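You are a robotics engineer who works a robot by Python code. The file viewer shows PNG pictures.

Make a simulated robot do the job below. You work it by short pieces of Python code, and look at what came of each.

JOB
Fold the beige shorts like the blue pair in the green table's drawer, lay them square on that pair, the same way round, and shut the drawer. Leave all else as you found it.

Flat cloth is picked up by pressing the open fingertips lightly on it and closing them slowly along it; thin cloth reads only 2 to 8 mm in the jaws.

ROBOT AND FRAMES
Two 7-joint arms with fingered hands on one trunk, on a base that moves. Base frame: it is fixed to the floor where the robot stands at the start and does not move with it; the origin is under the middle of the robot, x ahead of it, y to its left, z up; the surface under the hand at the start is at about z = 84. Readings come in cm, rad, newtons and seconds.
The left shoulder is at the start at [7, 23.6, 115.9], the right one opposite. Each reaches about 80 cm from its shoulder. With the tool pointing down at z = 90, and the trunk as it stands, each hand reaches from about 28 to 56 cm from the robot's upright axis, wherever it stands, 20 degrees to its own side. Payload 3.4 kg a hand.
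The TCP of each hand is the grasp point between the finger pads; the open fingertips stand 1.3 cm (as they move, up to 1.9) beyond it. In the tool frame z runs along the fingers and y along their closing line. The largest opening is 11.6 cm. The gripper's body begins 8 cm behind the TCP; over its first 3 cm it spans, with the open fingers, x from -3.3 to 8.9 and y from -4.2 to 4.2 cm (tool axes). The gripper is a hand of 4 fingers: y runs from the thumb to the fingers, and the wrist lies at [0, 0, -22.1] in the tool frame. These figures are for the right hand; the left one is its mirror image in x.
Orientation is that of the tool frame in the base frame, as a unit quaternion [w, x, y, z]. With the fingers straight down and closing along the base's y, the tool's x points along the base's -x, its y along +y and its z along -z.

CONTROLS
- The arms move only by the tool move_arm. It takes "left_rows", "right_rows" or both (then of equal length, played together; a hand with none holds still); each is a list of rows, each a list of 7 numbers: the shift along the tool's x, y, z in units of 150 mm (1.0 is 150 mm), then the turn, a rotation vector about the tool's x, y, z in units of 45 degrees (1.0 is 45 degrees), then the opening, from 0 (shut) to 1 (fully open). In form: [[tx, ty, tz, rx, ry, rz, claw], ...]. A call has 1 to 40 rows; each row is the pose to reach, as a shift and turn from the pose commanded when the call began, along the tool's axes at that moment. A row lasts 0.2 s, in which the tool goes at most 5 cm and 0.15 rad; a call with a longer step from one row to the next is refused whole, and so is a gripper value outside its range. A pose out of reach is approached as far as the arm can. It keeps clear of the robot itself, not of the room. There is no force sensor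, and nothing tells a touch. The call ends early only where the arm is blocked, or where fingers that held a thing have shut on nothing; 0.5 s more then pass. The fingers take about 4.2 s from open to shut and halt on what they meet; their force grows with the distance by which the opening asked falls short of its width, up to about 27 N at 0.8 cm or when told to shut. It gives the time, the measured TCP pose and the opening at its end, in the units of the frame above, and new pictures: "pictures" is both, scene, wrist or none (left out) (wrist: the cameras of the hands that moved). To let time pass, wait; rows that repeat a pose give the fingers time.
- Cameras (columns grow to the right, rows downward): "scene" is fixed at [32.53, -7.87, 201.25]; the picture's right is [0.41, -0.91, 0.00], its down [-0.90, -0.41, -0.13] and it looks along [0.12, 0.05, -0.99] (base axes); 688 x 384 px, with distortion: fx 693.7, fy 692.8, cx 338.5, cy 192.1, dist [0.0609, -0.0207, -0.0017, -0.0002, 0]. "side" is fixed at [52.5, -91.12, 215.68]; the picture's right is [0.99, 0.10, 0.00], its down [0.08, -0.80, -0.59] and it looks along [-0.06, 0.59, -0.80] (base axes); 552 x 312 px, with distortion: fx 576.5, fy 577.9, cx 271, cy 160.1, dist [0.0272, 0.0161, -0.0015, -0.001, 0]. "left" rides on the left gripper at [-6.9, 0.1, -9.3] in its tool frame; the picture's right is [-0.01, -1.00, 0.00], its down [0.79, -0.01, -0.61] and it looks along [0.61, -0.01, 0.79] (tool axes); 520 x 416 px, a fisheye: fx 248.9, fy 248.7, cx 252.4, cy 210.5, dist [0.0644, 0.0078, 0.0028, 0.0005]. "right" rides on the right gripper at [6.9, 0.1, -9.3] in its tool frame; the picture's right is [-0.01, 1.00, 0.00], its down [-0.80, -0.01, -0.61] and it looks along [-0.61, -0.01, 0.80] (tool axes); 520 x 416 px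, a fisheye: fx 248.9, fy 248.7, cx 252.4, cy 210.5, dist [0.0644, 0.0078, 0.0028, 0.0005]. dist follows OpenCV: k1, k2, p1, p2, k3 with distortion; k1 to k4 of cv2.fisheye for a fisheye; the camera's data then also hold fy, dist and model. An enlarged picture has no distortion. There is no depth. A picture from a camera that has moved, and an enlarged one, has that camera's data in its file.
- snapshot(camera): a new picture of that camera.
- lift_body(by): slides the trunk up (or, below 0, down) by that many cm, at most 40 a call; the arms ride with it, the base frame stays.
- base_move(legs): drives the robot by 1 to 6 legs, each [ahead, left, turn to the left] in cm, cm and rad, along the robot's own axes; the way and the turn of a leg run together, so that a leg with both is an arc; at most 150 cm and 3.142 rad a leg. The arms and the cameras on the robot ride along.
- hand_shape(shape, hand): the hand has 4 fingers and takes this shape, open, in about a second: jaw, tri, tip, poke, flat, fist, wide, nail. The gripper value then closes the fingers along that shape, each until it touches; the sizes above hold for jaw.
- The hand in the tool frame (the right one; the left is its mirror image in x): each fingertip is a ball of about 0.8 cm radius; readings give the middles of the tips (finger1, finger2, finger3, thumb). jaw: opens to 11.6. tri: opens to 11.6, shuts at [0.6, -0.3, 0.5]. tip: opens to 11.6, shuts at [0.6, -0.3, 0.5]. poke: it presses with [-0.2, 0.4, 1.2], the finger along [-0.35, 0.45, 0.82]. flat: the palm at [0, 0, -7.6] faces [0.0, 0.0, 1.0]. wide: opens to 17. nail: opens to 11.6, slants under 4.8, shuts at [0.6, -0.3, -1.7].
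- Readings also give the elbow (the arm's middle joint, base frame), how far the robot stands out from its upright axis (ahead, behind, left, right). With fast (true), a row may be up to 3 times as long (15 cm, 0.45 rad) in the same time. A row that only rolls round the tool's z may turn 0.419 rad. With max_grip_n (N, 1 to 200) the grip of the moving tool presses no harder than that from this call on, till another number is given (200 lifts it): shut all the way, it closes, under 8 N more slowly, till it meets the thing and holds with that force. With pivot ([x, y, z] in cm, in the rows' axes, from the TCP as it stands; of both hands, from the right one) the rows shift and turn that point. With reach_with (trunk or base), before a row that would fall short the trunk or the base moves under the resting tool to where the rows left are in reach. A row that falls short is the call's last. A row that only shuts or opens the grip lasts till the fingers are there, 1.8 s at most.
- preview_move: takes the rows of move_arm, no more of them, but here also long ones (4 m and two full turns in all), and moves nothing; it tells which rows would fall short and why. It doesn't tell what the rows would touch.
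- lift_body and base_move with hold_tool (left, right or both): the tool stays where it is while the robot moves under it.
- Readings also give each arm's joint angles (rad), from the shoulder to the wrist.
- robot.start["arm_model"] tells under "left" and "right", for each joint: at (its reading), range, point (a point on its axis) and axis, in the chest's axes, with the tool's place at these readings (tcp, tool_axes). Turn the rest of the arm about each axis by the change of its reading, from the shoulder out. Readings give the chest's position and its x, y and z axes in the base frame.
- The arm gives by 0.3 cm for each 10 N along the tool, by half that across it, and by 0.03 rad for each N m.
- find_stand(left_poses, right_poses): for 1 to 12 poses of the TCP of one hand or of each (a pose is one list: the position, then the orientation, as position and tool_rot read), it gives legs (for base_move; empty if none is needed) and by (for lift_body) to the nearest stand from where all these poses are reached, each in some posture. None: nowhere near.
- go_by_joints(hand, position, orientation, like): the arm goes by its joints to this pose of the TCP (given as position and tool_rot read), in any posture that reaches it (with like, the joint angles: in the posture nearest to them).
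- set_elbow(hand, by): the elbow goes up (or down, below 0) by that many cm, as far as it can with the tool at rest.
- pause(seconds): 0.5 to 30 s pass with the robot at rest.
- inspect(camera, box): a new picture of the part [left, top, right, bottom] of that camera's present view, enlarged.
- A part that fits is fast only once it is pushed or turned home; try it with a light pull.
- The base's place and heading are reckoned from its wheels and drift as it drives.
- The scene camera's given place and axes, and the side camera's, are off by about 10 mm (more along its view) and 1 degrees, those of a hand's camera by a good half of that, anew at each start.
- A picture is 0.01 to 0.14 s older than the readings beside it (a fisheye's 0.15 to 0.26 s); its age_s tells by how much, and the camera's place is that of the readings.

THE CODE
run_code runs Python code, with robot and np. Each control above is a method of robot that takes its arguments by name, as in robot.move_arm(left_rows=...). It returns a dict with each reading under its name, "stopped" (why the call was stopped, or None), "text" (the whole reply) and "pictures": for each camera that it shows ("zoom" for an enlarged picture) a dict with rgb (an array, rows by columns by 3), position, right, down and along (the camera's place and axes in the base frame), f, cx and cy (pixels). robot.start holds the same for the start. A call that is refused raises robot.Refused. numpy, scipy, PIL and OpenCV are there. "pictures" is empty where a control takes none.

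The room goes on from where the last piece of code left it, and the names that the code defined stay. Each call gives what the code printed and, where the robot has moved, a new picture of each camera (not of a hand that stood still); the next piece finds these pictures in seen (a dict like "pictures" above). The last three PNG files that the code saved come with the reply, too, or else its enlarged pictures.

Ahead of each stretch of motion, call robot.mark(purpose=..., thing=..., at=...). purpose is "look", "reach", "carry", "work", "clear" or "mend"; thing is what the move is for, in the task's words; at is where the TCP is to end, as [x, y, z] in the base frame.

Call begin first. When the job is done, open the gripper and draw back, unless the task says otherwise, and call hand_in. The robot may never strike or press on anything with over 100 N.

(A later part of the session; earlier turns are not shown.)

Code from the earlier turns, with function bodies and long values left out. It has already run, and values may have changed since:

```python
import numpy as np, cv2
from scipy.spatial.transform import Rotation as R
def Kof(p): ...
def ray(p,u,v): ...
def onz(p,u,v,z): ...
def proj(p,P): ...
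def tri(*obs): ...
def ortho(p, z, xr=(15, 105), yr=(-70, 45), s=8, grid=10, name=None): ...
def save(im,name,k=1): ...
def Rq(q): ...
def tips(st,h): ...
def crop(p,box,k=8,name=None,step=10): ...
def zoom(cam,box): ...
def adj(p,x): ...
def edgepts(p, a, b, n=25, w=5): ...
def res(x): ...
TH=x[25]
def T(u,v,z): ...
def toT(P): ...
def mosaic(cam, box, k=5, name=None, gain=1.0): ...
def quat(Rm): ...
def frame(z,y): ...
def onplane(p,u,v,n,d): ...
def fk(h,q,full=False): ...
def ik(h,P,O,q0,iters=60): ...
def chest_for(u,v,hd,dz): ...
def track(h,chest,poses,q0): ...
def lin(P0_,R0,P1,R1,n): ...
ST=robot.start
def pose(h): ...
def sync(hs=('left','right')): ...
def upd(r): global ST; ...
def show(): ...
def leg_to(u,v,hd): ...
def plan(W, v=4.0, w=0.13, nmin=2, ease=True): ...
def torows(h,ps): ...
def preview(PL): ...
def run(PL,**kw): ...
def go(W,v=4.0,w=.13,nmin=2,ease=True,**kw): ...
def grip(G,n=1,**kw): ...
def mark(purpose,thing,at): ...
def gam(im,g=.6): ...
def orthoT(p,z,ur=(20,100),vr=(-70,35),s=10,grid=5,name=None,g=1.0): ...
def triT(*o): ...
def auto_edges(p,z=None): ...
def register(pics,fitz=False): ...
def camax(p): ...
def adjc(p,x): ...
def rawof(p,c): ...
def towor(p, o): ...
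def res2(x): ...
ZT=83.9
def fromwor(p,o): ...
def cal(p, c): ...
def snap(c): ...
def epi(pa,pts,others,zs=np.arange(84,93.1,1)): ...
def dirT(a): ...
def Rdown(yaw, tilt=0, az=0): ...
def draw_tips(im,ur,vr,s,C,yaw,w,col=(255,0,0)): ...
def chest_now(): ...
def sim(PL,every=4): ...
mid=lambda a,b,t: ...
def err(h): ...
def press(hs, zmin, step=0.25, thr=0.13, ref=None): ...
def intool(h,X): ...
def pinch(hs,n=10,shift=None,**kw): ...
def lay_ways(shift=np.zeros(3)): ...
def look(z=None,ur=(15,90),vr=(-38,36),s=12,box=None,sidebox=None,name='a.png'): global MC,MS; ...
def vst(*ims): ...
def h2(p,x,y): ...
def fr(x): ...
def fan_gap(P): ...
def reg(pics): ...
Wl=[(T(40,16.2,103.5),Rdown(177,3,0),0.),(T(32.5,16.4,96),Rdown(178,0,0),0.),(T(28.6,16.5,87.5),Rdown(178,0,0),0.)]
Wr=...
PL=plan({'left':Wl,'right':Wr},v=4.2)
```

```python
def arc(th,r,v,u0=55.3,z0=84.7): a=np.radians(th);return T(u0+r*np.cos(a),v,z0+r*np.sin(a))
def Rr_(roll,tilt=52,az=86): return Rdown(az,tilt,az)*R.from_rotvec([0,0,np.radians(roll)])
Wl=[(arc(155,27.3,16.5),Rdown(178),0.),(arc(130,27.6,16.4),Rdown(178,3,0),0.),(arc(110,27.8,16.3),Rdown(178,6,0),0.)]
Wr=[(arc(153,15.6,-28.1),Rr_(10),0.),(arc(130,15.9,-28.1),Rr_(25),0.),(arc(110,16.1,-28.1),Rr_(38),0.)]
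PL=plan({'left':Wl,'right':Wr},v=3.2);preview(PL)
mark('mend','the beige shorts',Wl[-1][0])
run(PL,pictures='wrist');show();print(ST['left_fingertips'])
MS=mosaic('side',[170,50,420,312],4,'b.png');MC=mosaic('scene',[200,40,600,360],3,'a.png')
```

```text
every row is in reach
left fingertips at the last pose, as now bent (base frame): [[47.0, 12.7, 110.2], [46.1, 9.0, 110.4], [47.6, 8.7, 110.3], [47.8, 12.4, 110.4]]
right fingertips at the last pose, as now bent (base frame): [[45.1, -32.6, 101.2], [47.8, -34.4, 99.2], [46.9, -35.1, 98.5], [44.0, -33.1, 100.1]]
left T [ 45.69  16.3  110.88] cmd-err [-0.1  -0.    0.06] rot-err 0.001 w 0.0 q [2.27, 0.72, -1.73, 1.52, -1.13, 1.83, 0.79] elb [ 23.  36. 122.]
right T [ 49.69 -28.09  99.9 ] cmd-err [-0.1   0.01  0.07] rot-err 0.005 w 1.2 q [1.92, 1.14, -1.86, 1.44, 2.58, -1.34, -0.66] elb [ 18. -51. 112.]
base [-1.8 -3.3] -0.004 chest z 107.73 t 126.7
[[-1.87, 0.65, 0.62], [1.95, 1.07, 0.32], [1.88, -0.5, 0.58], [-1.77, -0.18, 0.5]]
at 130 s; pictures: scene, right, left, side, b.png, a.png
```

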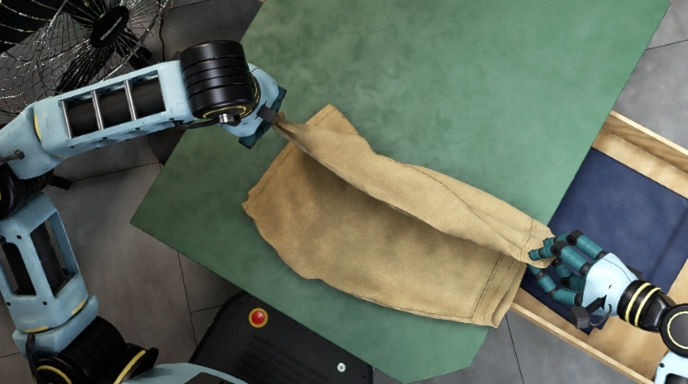

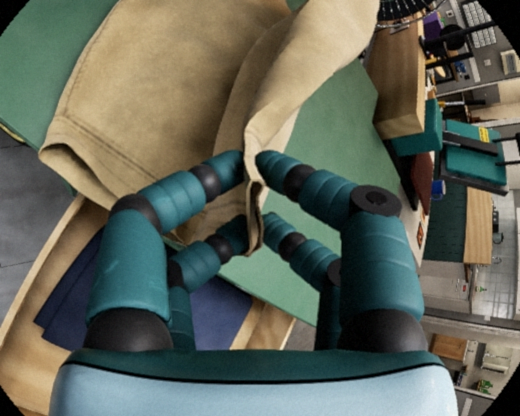

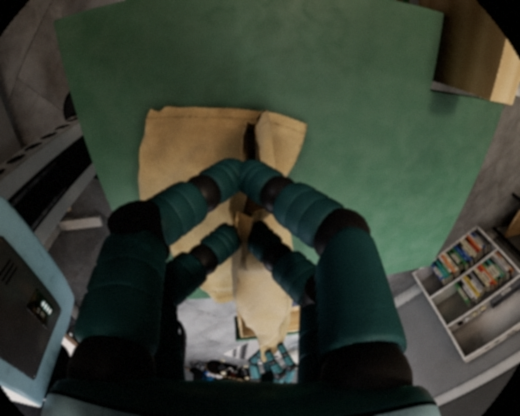

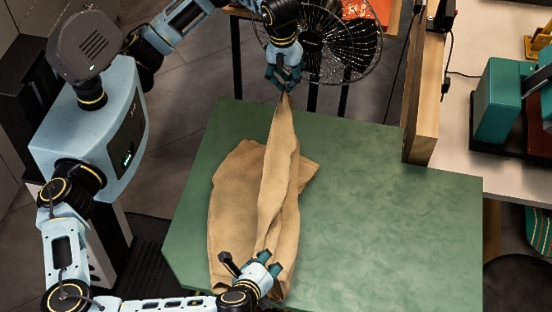

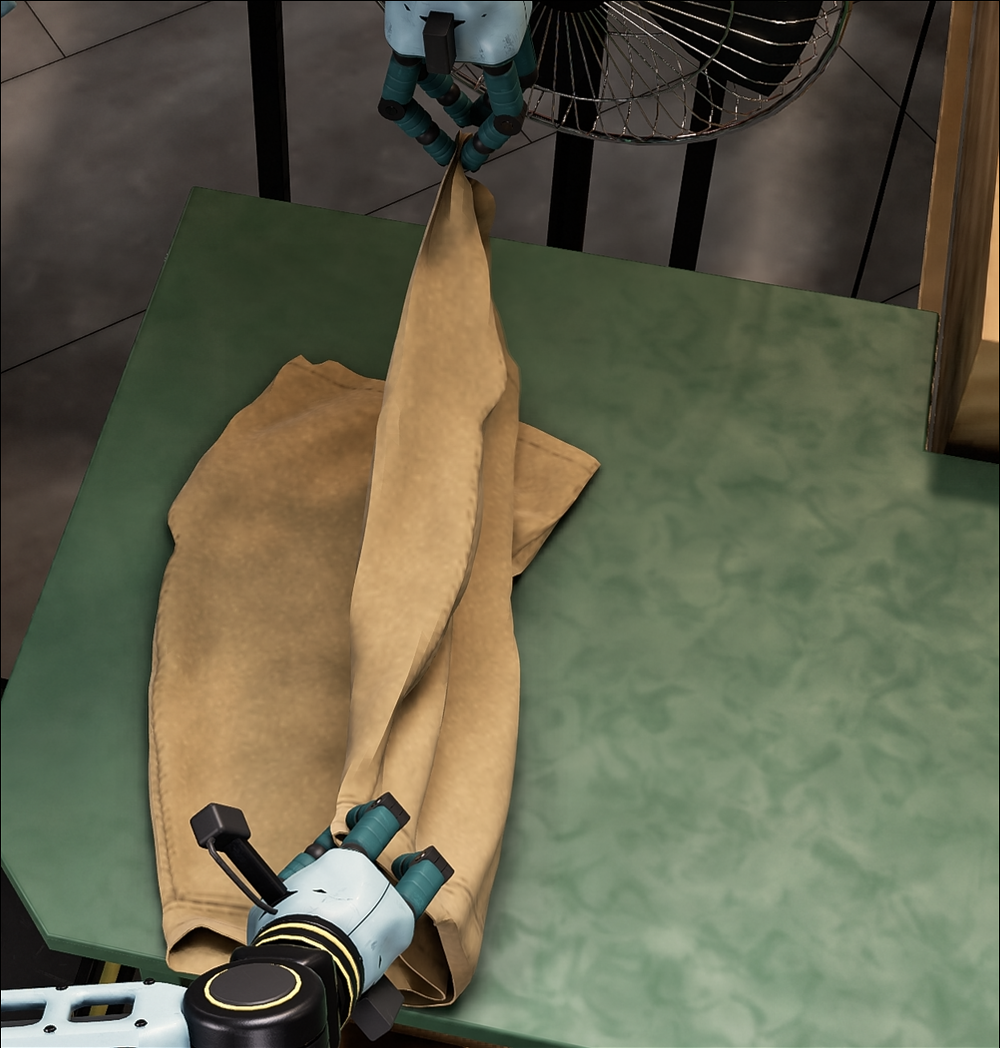

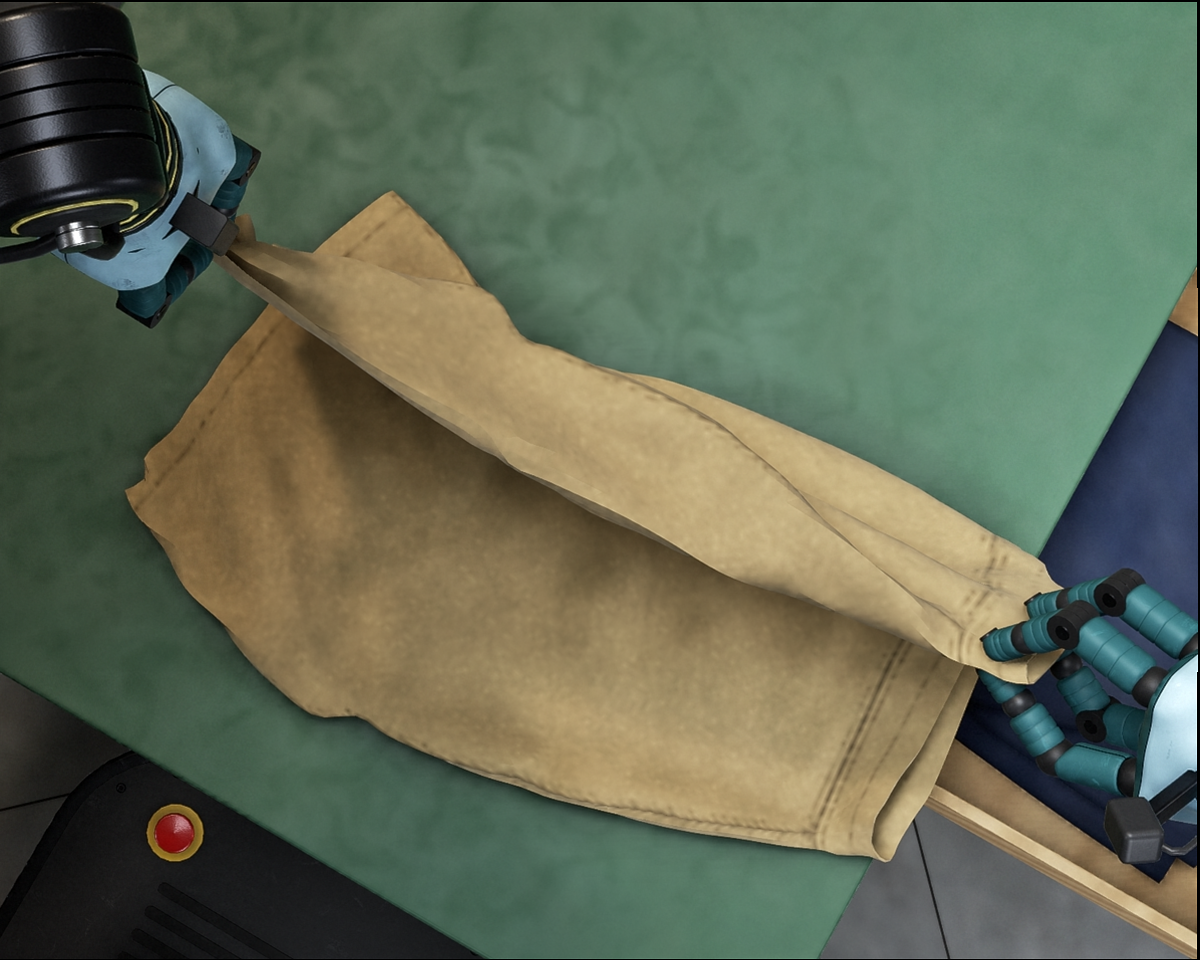

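```python
Wl=[(arc(130,27.2,16.6),Rdown(178,3,0),0.),(arc(155,26.6,16.7),Rdown(178),0.),(T(29.6,16.7,86.6),Rdown(178),0.)]
Wr=[(arc(130,15.8,-28.2),Rr_(25),0.),(arc(152,15.4,-28.2),Rr_(10),0.),(T(40.4,-28.2,87.4),Rr_(0,55,88),0.)]
mark('work','the beige shorts',Wl[-1][0])
go({'left':Wl,'right':Wr},v=4.6,w=.14,pictures='wrist');show();look()
```

```text
left T [29.48 16.77 86.61] cmd-err [-0.12  0.07  0.01] rot-err 0.003 w 0.0 q [2.0, 1.19, -1.96, 2.48, -1.47, 1.46, 1.22] elb [ 17.  44. 112.]
right T [ 40.25 -28.19  87.43] cmd-err [-0.15  0.01  0.03] rot-err 0.006 w 1.2 q [1.65, 1.46, -1.89, 1.82, 2.52, -1.11, -1.54] elb [ 11. -54. 107.]
base [-1.8 -3.3] -0.004 chest z 107.77 t 132.5
at 135 s; pictures: scene, right, left, side, a.png, b.png
```

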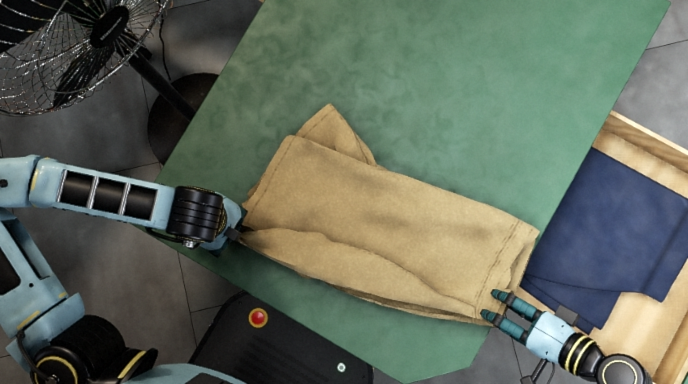

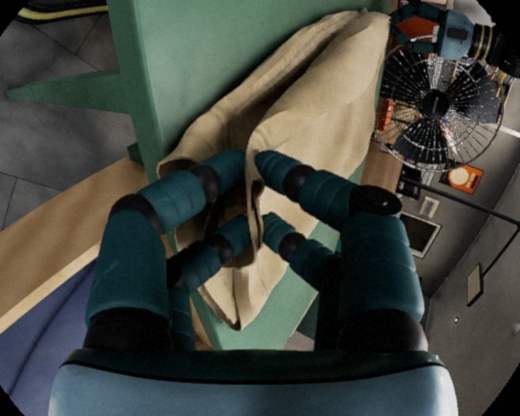

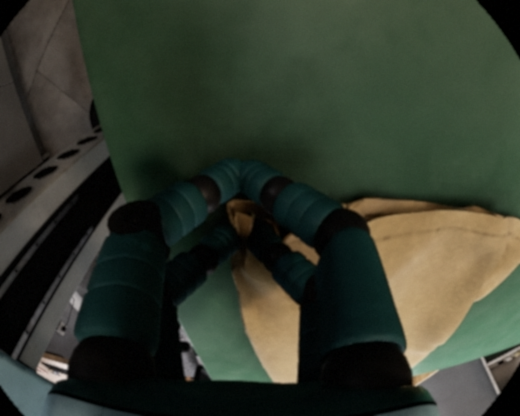

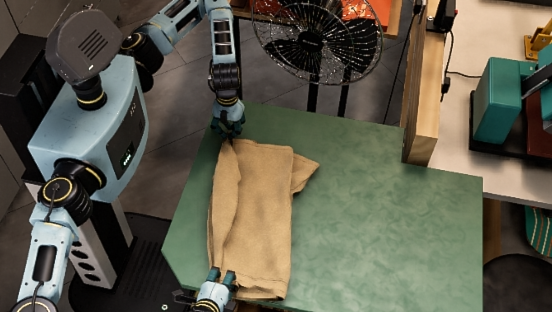

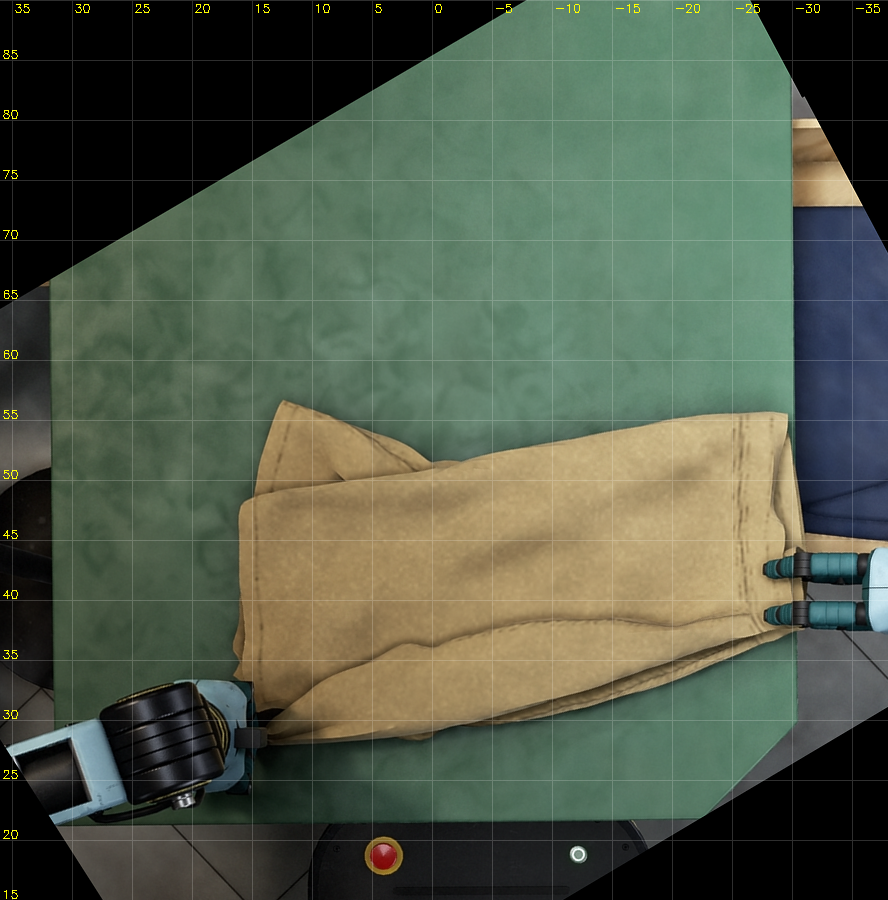

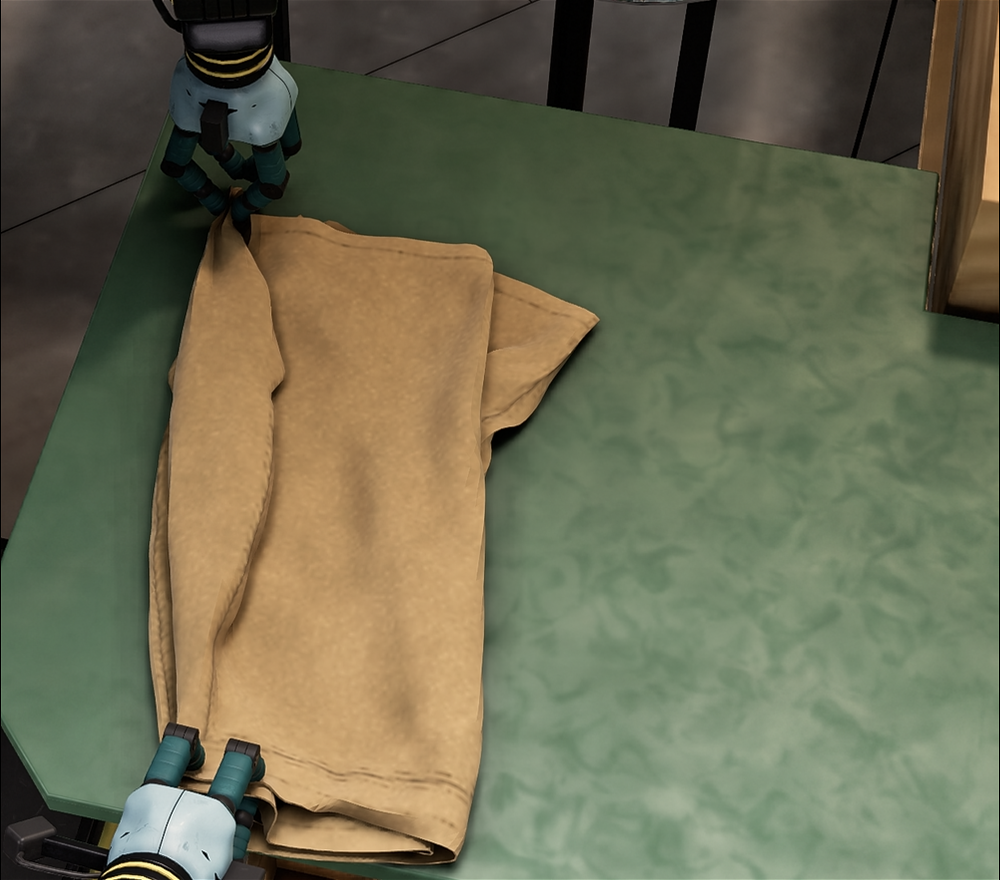

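```python
S1=mosaic('scene',[230,90,550,335],5)
im=orthoT(S1,ZT+1.5,(24,60),(-34,20),26,grid=0,g=1.3);save(im,'a.png')
g=cv2.cvtColor(im,cv2.COLOR_RGB2GRAY).astype(np.float32);hp=g-cv2.GaussianBlur(g,(0,0),12);save(np.clip(128+hp*7,0,255).astype(np.uint8),'b.png')
MS=mosaic('side',[195,120,335,312],6,'c.png')
```

```text
at 141 s; pictures: a.png, b.png, c.png
```

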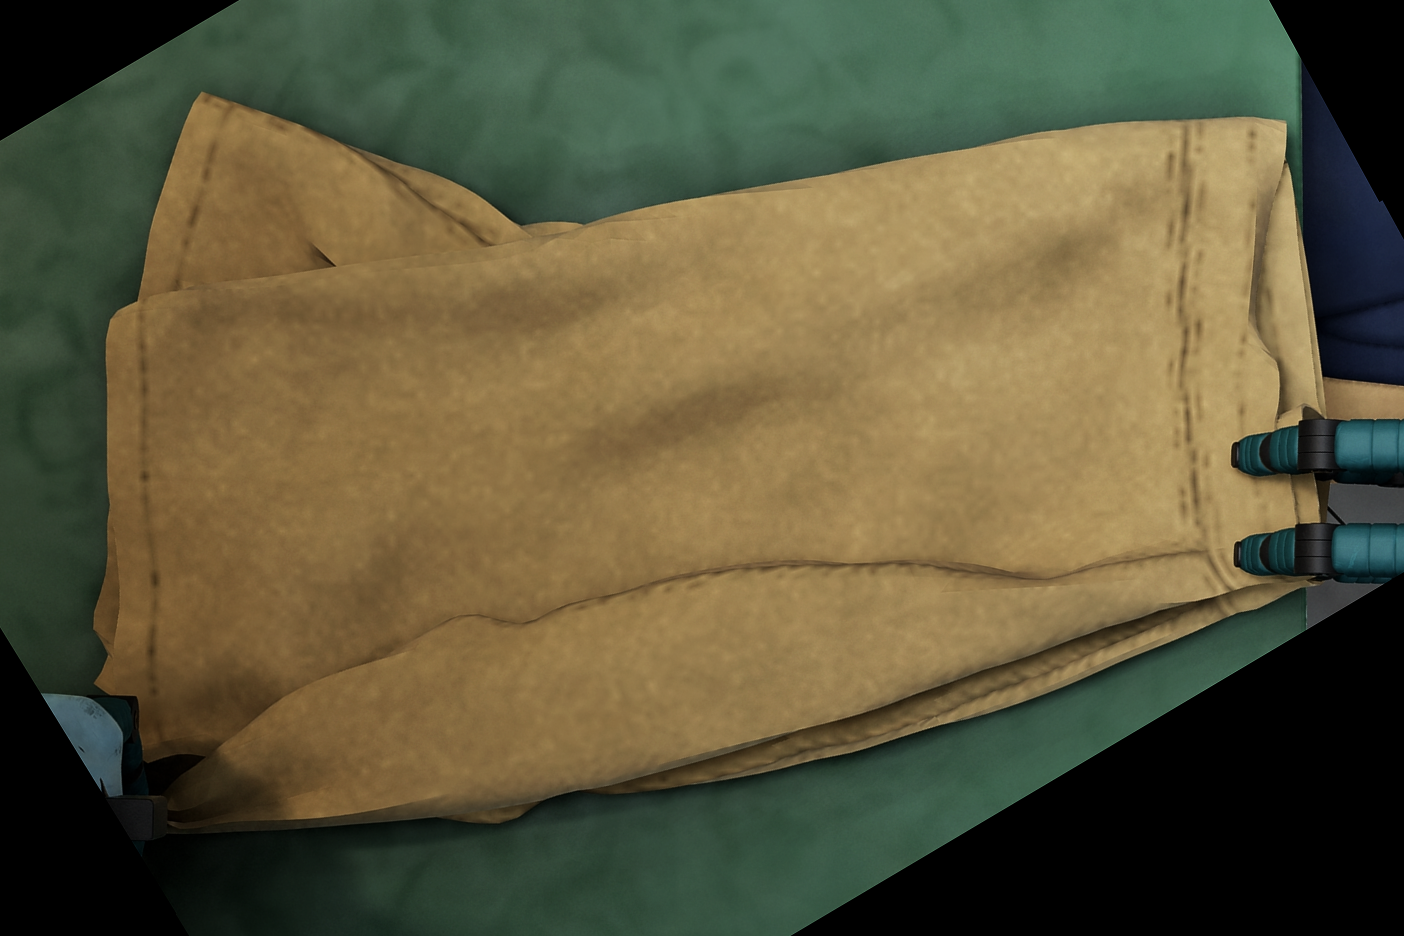

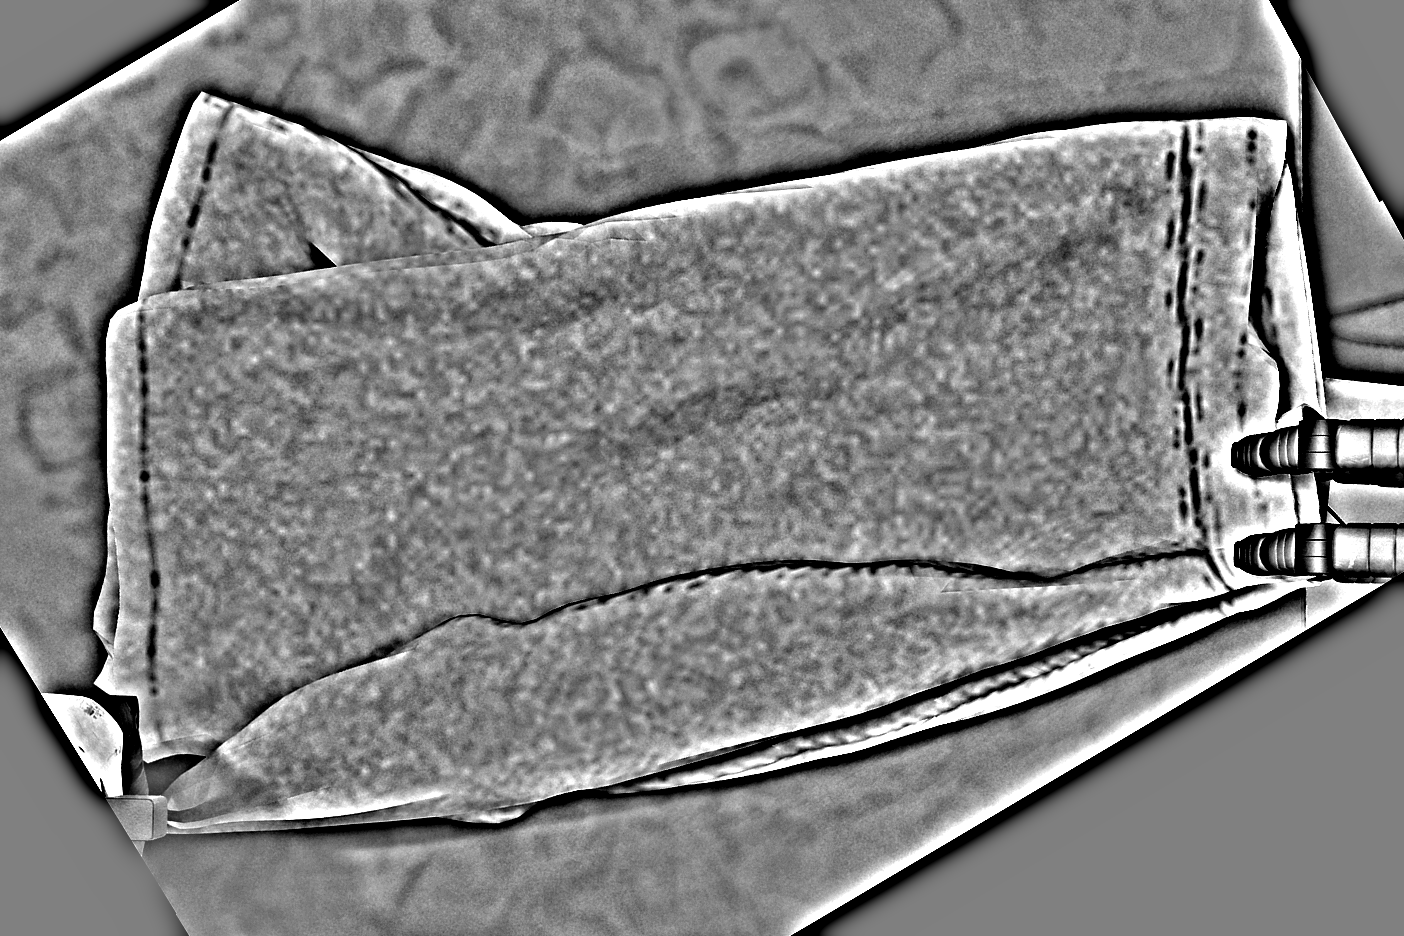

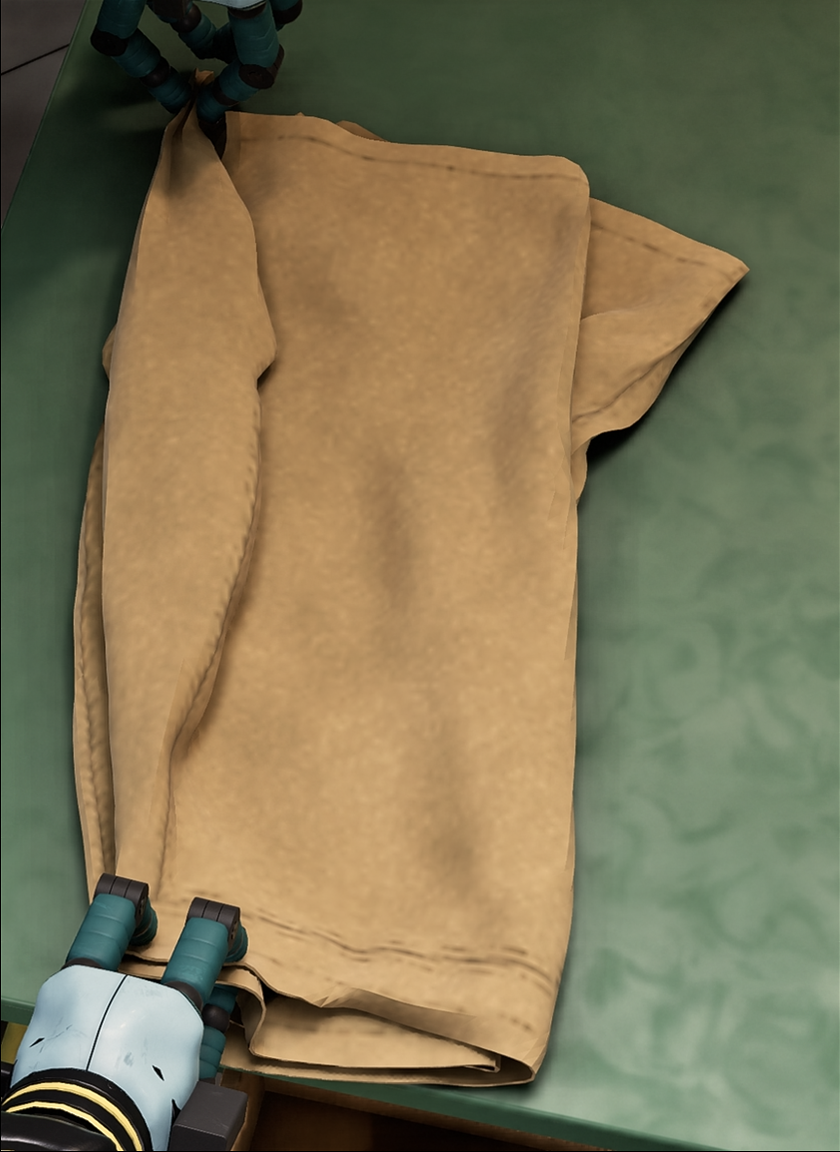

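```python
mark('clear','the beige shorts',T(38,-6,96))
go({'left':[(T(31,16.4,86.2),Rdown(178),0.)],'right':[(T(40.4,-28.2,87.2),Rr_(0,55,88),0.)]},v=1.,ease=False)
grip({'left':.24,'right':.2})
Wl=[(T(31,16.6,90),Rdown(170),.3),(T(35,10,95),Rdown(110,8,180),.36),(T(39,1,95),Rdown(50,18,180),.38),(T(40.5,-6.5,92),Rdown(0,30,180),.38)]
Wr=[(T(40.4,-32.5,88),Rr_(0,55,88),.24),(T(43,-35,93),Rdown(105,38,88),.3),(T(48,-34,98),Rdown(140,15,88),.38),(T(52,-32,99),Rdown(175),.42)]
PL=plan({'left':Wl,'right':Wr},v=4,w=.14);print(len(PL['left']));sim(PL,6);preview(PL)
run(PL,pictures='wrist');show();look();save(snap('left')['rgb'],'c.png',2)
```

```text
25
left 5 [33. 14. 94.] [ 2.07  1.   -1.82  2.22 -1.18  1.57  0.47] err 0.0 elb [ 20.  42. 115.] 31
left 11 [36.  8. 95.] [ 1.94  0.68 -1.71  1.89 -1.09  1.63 -0.32] err 0.0 elb [ 27.  35. 116.] 38
left 17 [39.  1. 95.] [ 1.8   0.36 -1.61  1.49 -1.06  1.75 -1.14] err 0.0 elb [ 31.  27. 114.] 46
left 23 [40. -6. 92.] [ 1.64  0.03 -1.54  1.02 -1.08  1.89 -2.  ] err 0.0 elb [ 32.  18. 110.] 53
left 24 [40. -6. 92.] [ 1.63 -0.01 -1.54  0.97 -1.09  1.9  -2.07] err 0.0 elb [ 32.  17. 109.] 54
right 5 [ 41. -35.  91.] [ 1.74  1.45 -1.82  1.66  2.39 -1.36 -1.62] err 0.0 elb [ 11. -54. 108.] 43
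right 11 [ 44. -35.  95.] [ 1.86  1.3  -1.75  1.61  2.18 -1.51 -1.7 ] err 0.0 elb [ 15. -53. 110.] 44
right 17 [ 48. -34.  98.] [ 1.95  1.05 -1.73  1.48  1.97 -1.65 -2.01] err 0.0 elb [ 20. -49. 113.] 46
right 23 [ 52. -32.  99.] [ 1.96  0.8  -1.74  1.32  1.82 -1.74 -2.5 ] err 0.0 elb [ 25. -45. 115.] 49
right 24 [ 52. -32.  99.] [ 1.96  0.79 -1.74  1.32  1.81 -1.74 -2.53] err 0.01 elb [ 25. -44. 115.] 49
every row is in reach
left fingertips at the last pose, as now bent (base frame): [[40.7, -13.4, 90.6], [41.2, -9.6, 90.6], [37.5, -9.1, 92.8], [37.0, -12.8, 92.8]]
right fingertips at the last pose, as now bent (base frame): [[45.3, -39.5, 98.6], [46.1, -35.8, 98.6], [50.0, -36.6, 98.6], [49.2, -40.2, 98.6]]
left T [40.44 -6.52 92.03] cmd-err [-0.06 -0.02  0.03] rot-err 0.005 w 4.35 q [1.62, 0.01, -1.52, 1.02, -1.1, 1.9, -2.04] elb [ 32.  18. 109.]
right T [ 51.92 -32.07  99.06] cmd-err [-0.08 -0.07  0.06] rot-err 0.004 w 4.65 q [1.99, 0.8, -1.77, 1.35, 1.83, -1.73, -2.52] elb [ 24. -45. 116.]
base [-1.8 -3.3] -0.004 chest z 107.79 t 148.9
at 149 s; pictures: scene, right, left, side, a.png, b.png, c.png
```

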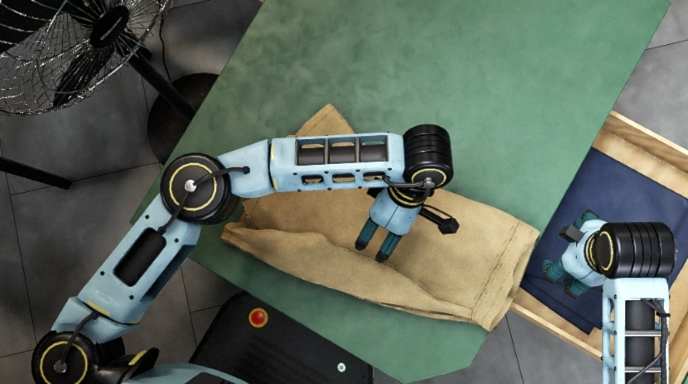

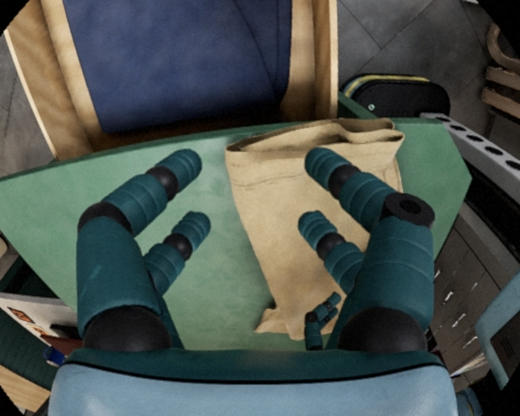

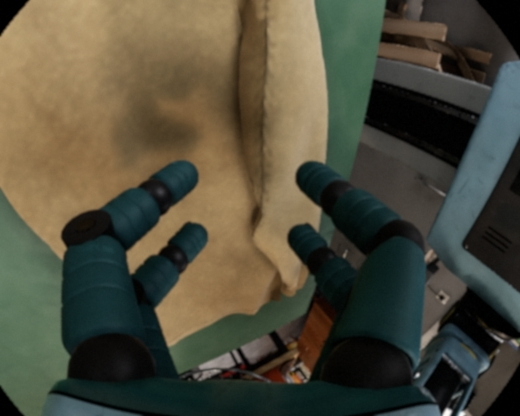

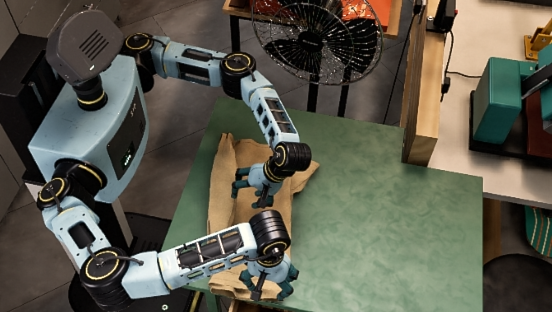

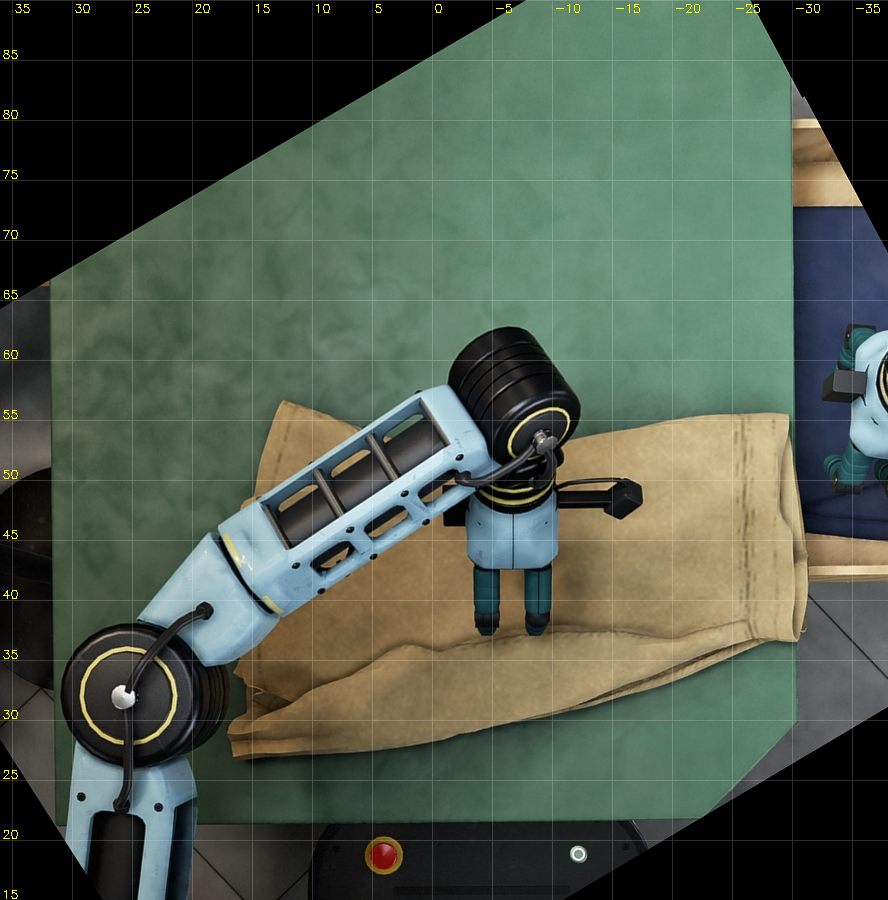

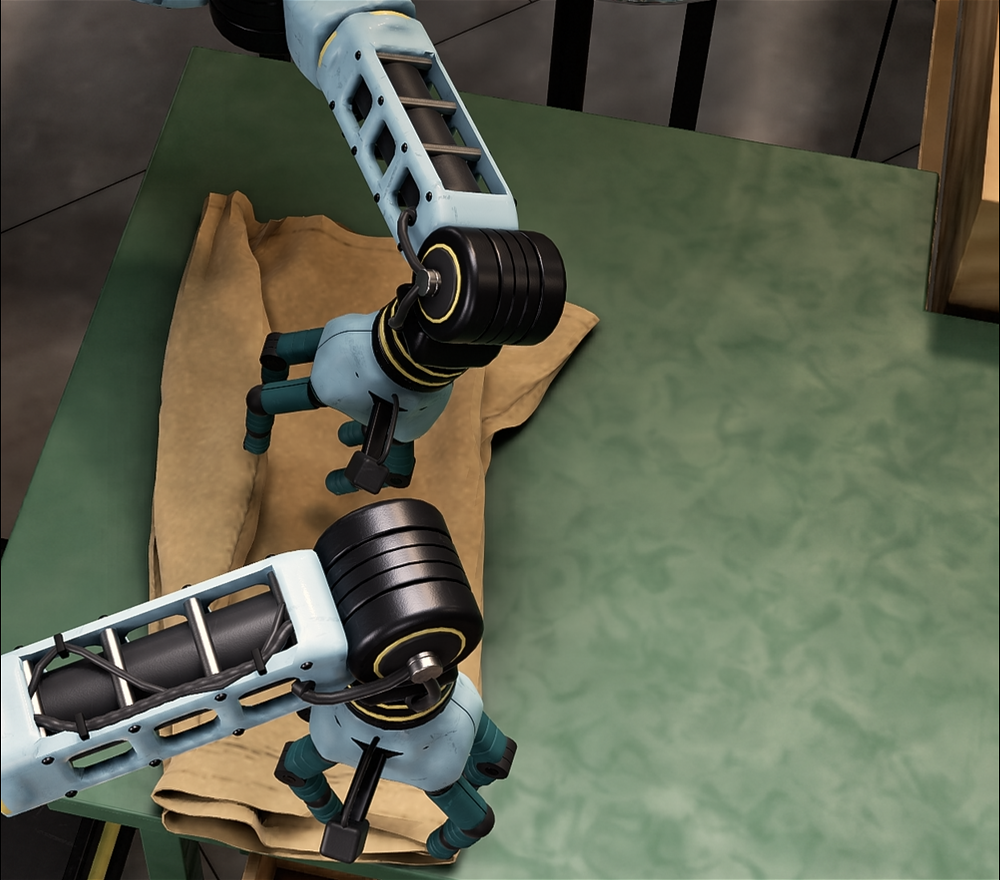

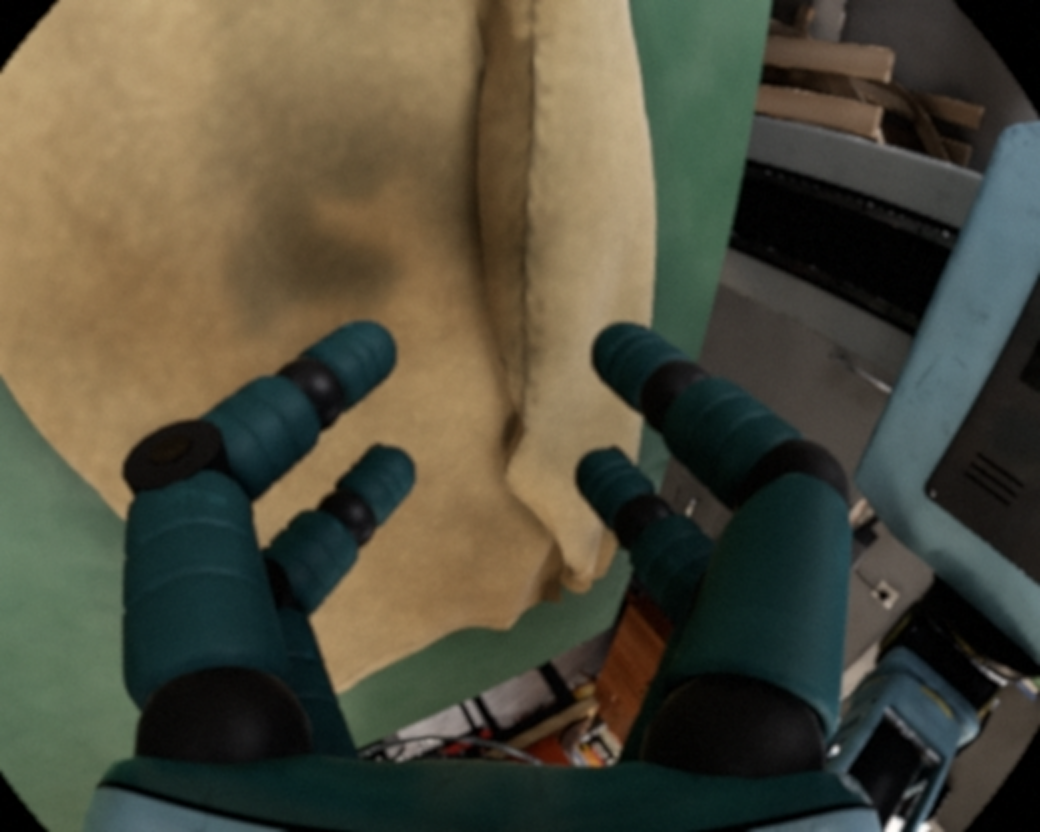

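```python
pl=snap('left');S1=mosaic('scene',[290,215,440,310],6)
im=orthoT(S1,87,(28,42),(-20,8),40,grid=2);
for uv,col in [((254,237),(255,0,0)),((263,190),(0,0,255)),((264,130),(255,0,255)),((265,70),(0,255,255)),((240,130),(0,0,0)),((239,70),(255,255,255))]:
    for z in np.arange(85,90.1,.5):
        X=onz(pl,*uv,z);q=toT(onz(S1,*proj(S1,X)[0],87));c=(int((8-q[1])*40),int((42-q[0])*40));cv2.circle(im,c,2,col,-1)
        if z%1==0: cv2.putText(im,str(int(z)),(c[0]+3,c[1]),0,.4,col,1)
save(im,'a.png')
```

```text
at 149 s; pictures: a.png
```

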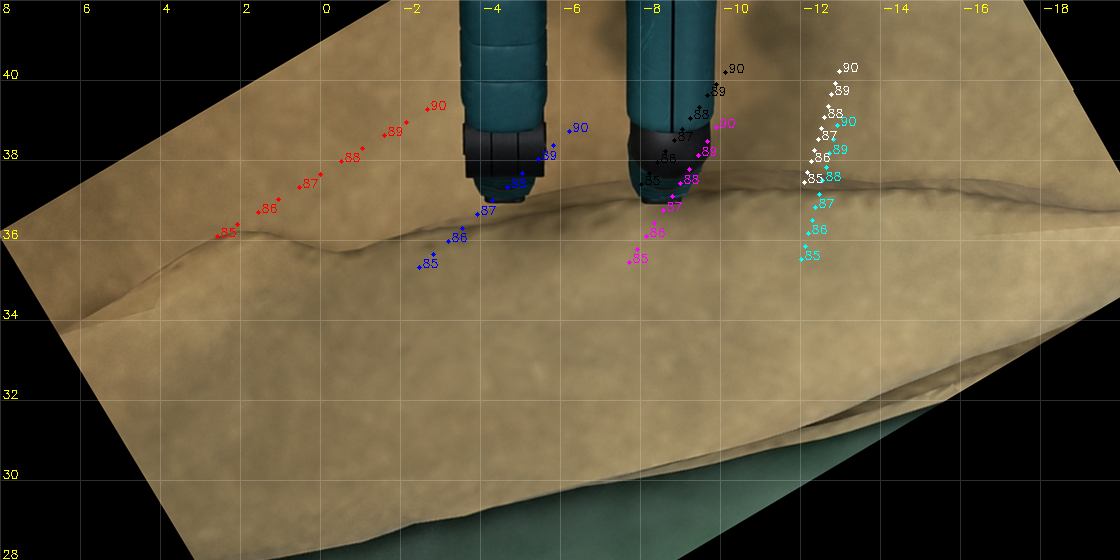

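```python
RF=Rdown(10,18,190);GF=T(35.9,-6.8,87.1)
mark('reach',"the beige shorts' lopped side seam",GF)
go({'left':[(GF+T(1.6,0,1.6),Rdown(8,21,188),.38),(GF,RF,.38)]},v=1.6);print(err('left'))
a=snap('left')['rgb']
pinch(['left'],9,shift={'left':T(-.3,0,-.7)});show();print(ST['left_fingertips'])
save(np.hstack([a,snap('left')['rgb']]),'a.png',1.5);save(gam(zoom('left',[150,100,360,310])['rgb'],.7),'b.png',2)
```

```text
[-0.104  0.001 -0.01 ]
left T [35.49 -6.84 86.43] cmd-err [-0.11 -0.04  0.03] rot-err 0.008 w 1.08 q [1.6, 0.22, -1.61, 1.57, -1.23, 1.56, -1.63] elb [ 32.  23. 108.]
right T [ 51.95 -32.02  99.07] cmd-err [-0.05 -0.02  0.07] rot-err 0.004 w 4.65 q [1.99, 0.8, -1.77, 1.35, 1.82, -1.73, -2.52] elb [ 24. -45. 116.]
base [-1.8 -3.3] -0.004 chest z 107.81 t 153.9
[[-1.84, 0.57, 0.09], [1.95, 0.6, 0.21], [1.9, -0.84, 0.32], [-1.91, -0.85, 0.17]]
at 154 s; pictures: scene, left, side, a.png, b.png
```

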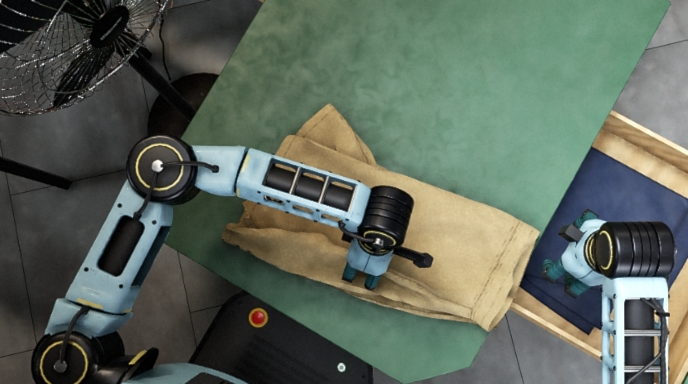

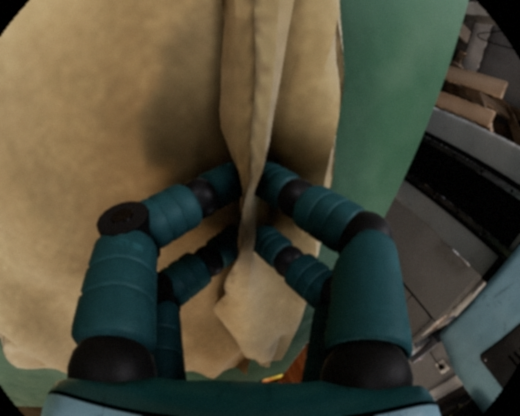

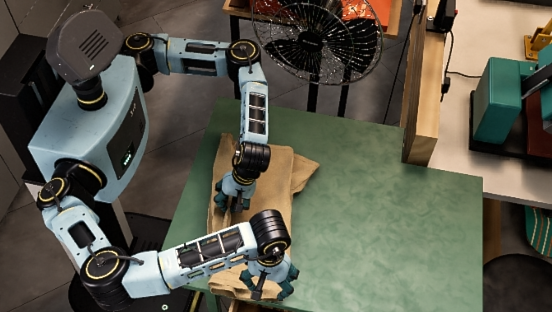

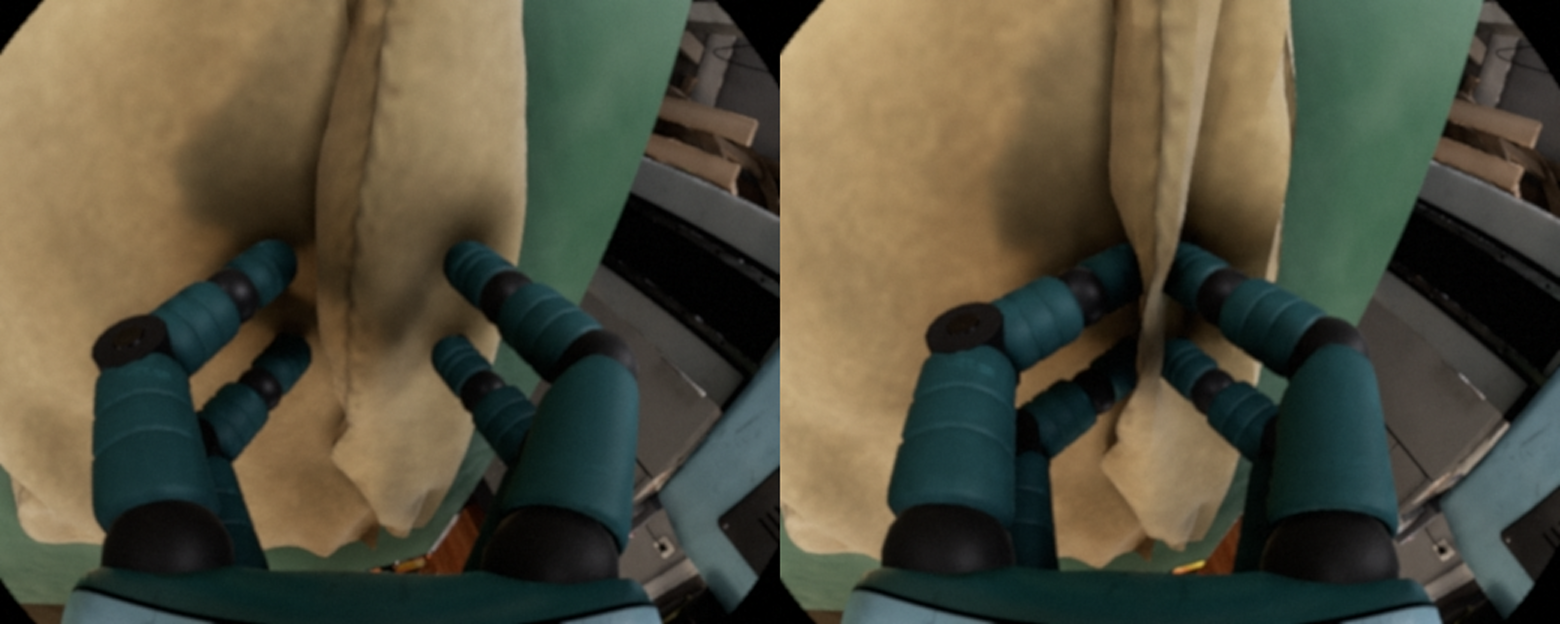

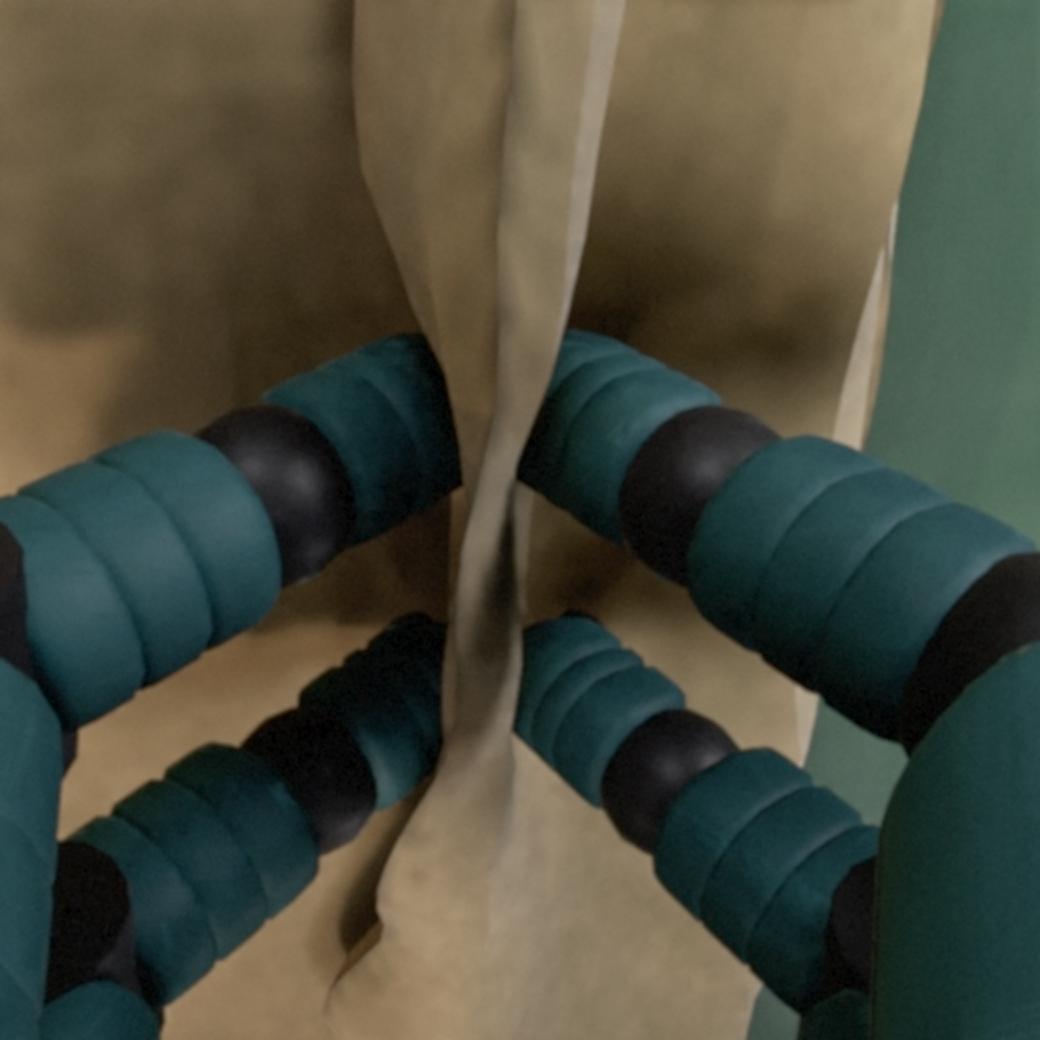

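```python
Wl=[(T(35.2,-6.8,89.5),Rdown(10,12,190),0.),(T(31.5,-6.9,92),Rdown(10,0,190),0.),(T(27.6,-7,90.5),Rdown(10,3,10),0.),(T(26,-7.1,87.3),Rdown(10,3,10),0.)]
RC=Rdown(186)
Wr=[(T(52.5,-27,98),Rdown(177),.4),(T(52.7,-19,96),Rdown(180),.39),(T(52.3,-11,93),Rdown(184),.38),(T(51.9,-6.6,90),RC,.38)]
PL=plan({'left':Wl,'right':Wr},v=2.6);sim(PL,4);preview(PL)
mark('work',"the beige shorts' lopped side seam",Wl[-1][0])
run(PL,pictures='wrist');show();look();save(np.hstack([gam(snap('left')['rgb'],.8),snap('right')['rgb']]),'c.png',1.5)
```

```text
left 3 [34. -7. 91.] [ 1.73  0.24 -1.58  1.74 -1.29  1.56 -1.46] err 0.0 elb [ 32.  24. 112.] 42
left 7 [29. -7. 91.] [ 1.82  0.22 -1.58  2.   -1.36  1.53 -1.19] err 0.0 elb [ 32.  23. 115.] 36
left 11 [26. -7. 87.] [ 1.78  0.18 -1.66  2.1  -1.46  1.45 -1.06] err 0.02 elb [ 32.  22. 113.] 34
right 3 [ 53. -24.  97.] [ 1.93  0.62 -1.76  1.32  1.85 -1.67 -2.42] err 0.0 elb [ 28. -41. 116.] 49
right 7 [ 52. -14.  94.] [ 1.87  0.39 -1.75  1.26  1.85 -1.59 -2.34] err 0.0 elb [ 30. -35. 115.] 50
right 11 [52. -7. 90.] [ 1.79  0.19 -1.77  1.17  1.83 -1.51 -2.3 ] err 0.02 elb [ 32. -30. 113.] 51
every row is in reach
left fingertips at the last pose, as now bent (base frame): [[25.6, -12.0, 87.2], [25.5, -8.2, 87.1], [23.9, -8.3, 86.9], [24.2, -12.0, 87.0]]
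right fingertips at the last pose, as now bent (base frame): [[47.5, -14.7, 89.5], [47.5, -10.9, 89.5], [53.9, -11.0, 89.5], [53.8, -14.7, 89.5]]
left T [25.9  -7.05 87.33] cmd-err [-0.1   0.05  0.03] rot-err 0.005 w 1.08 q [1.79, 0.17, -1.66, 2.11, -1.45, 1.45, -1.04] elb [ 32.  22. 114.]
right T [51.85 -6.6  90.05] cmd-err [-0.05 -0.    0.05] rot-err 0.005 w 4.32 q [1.8, 0.2, -1.77, 1.19, 1.83, -1.52, -2.29] elb [ 32. -30. 113.]
base [-1.8 -3.3] -0.004 chest z 107.77 t 157.8
at 158 s; pictures: scene, right, left, side, a.png, b.png, c.png
```

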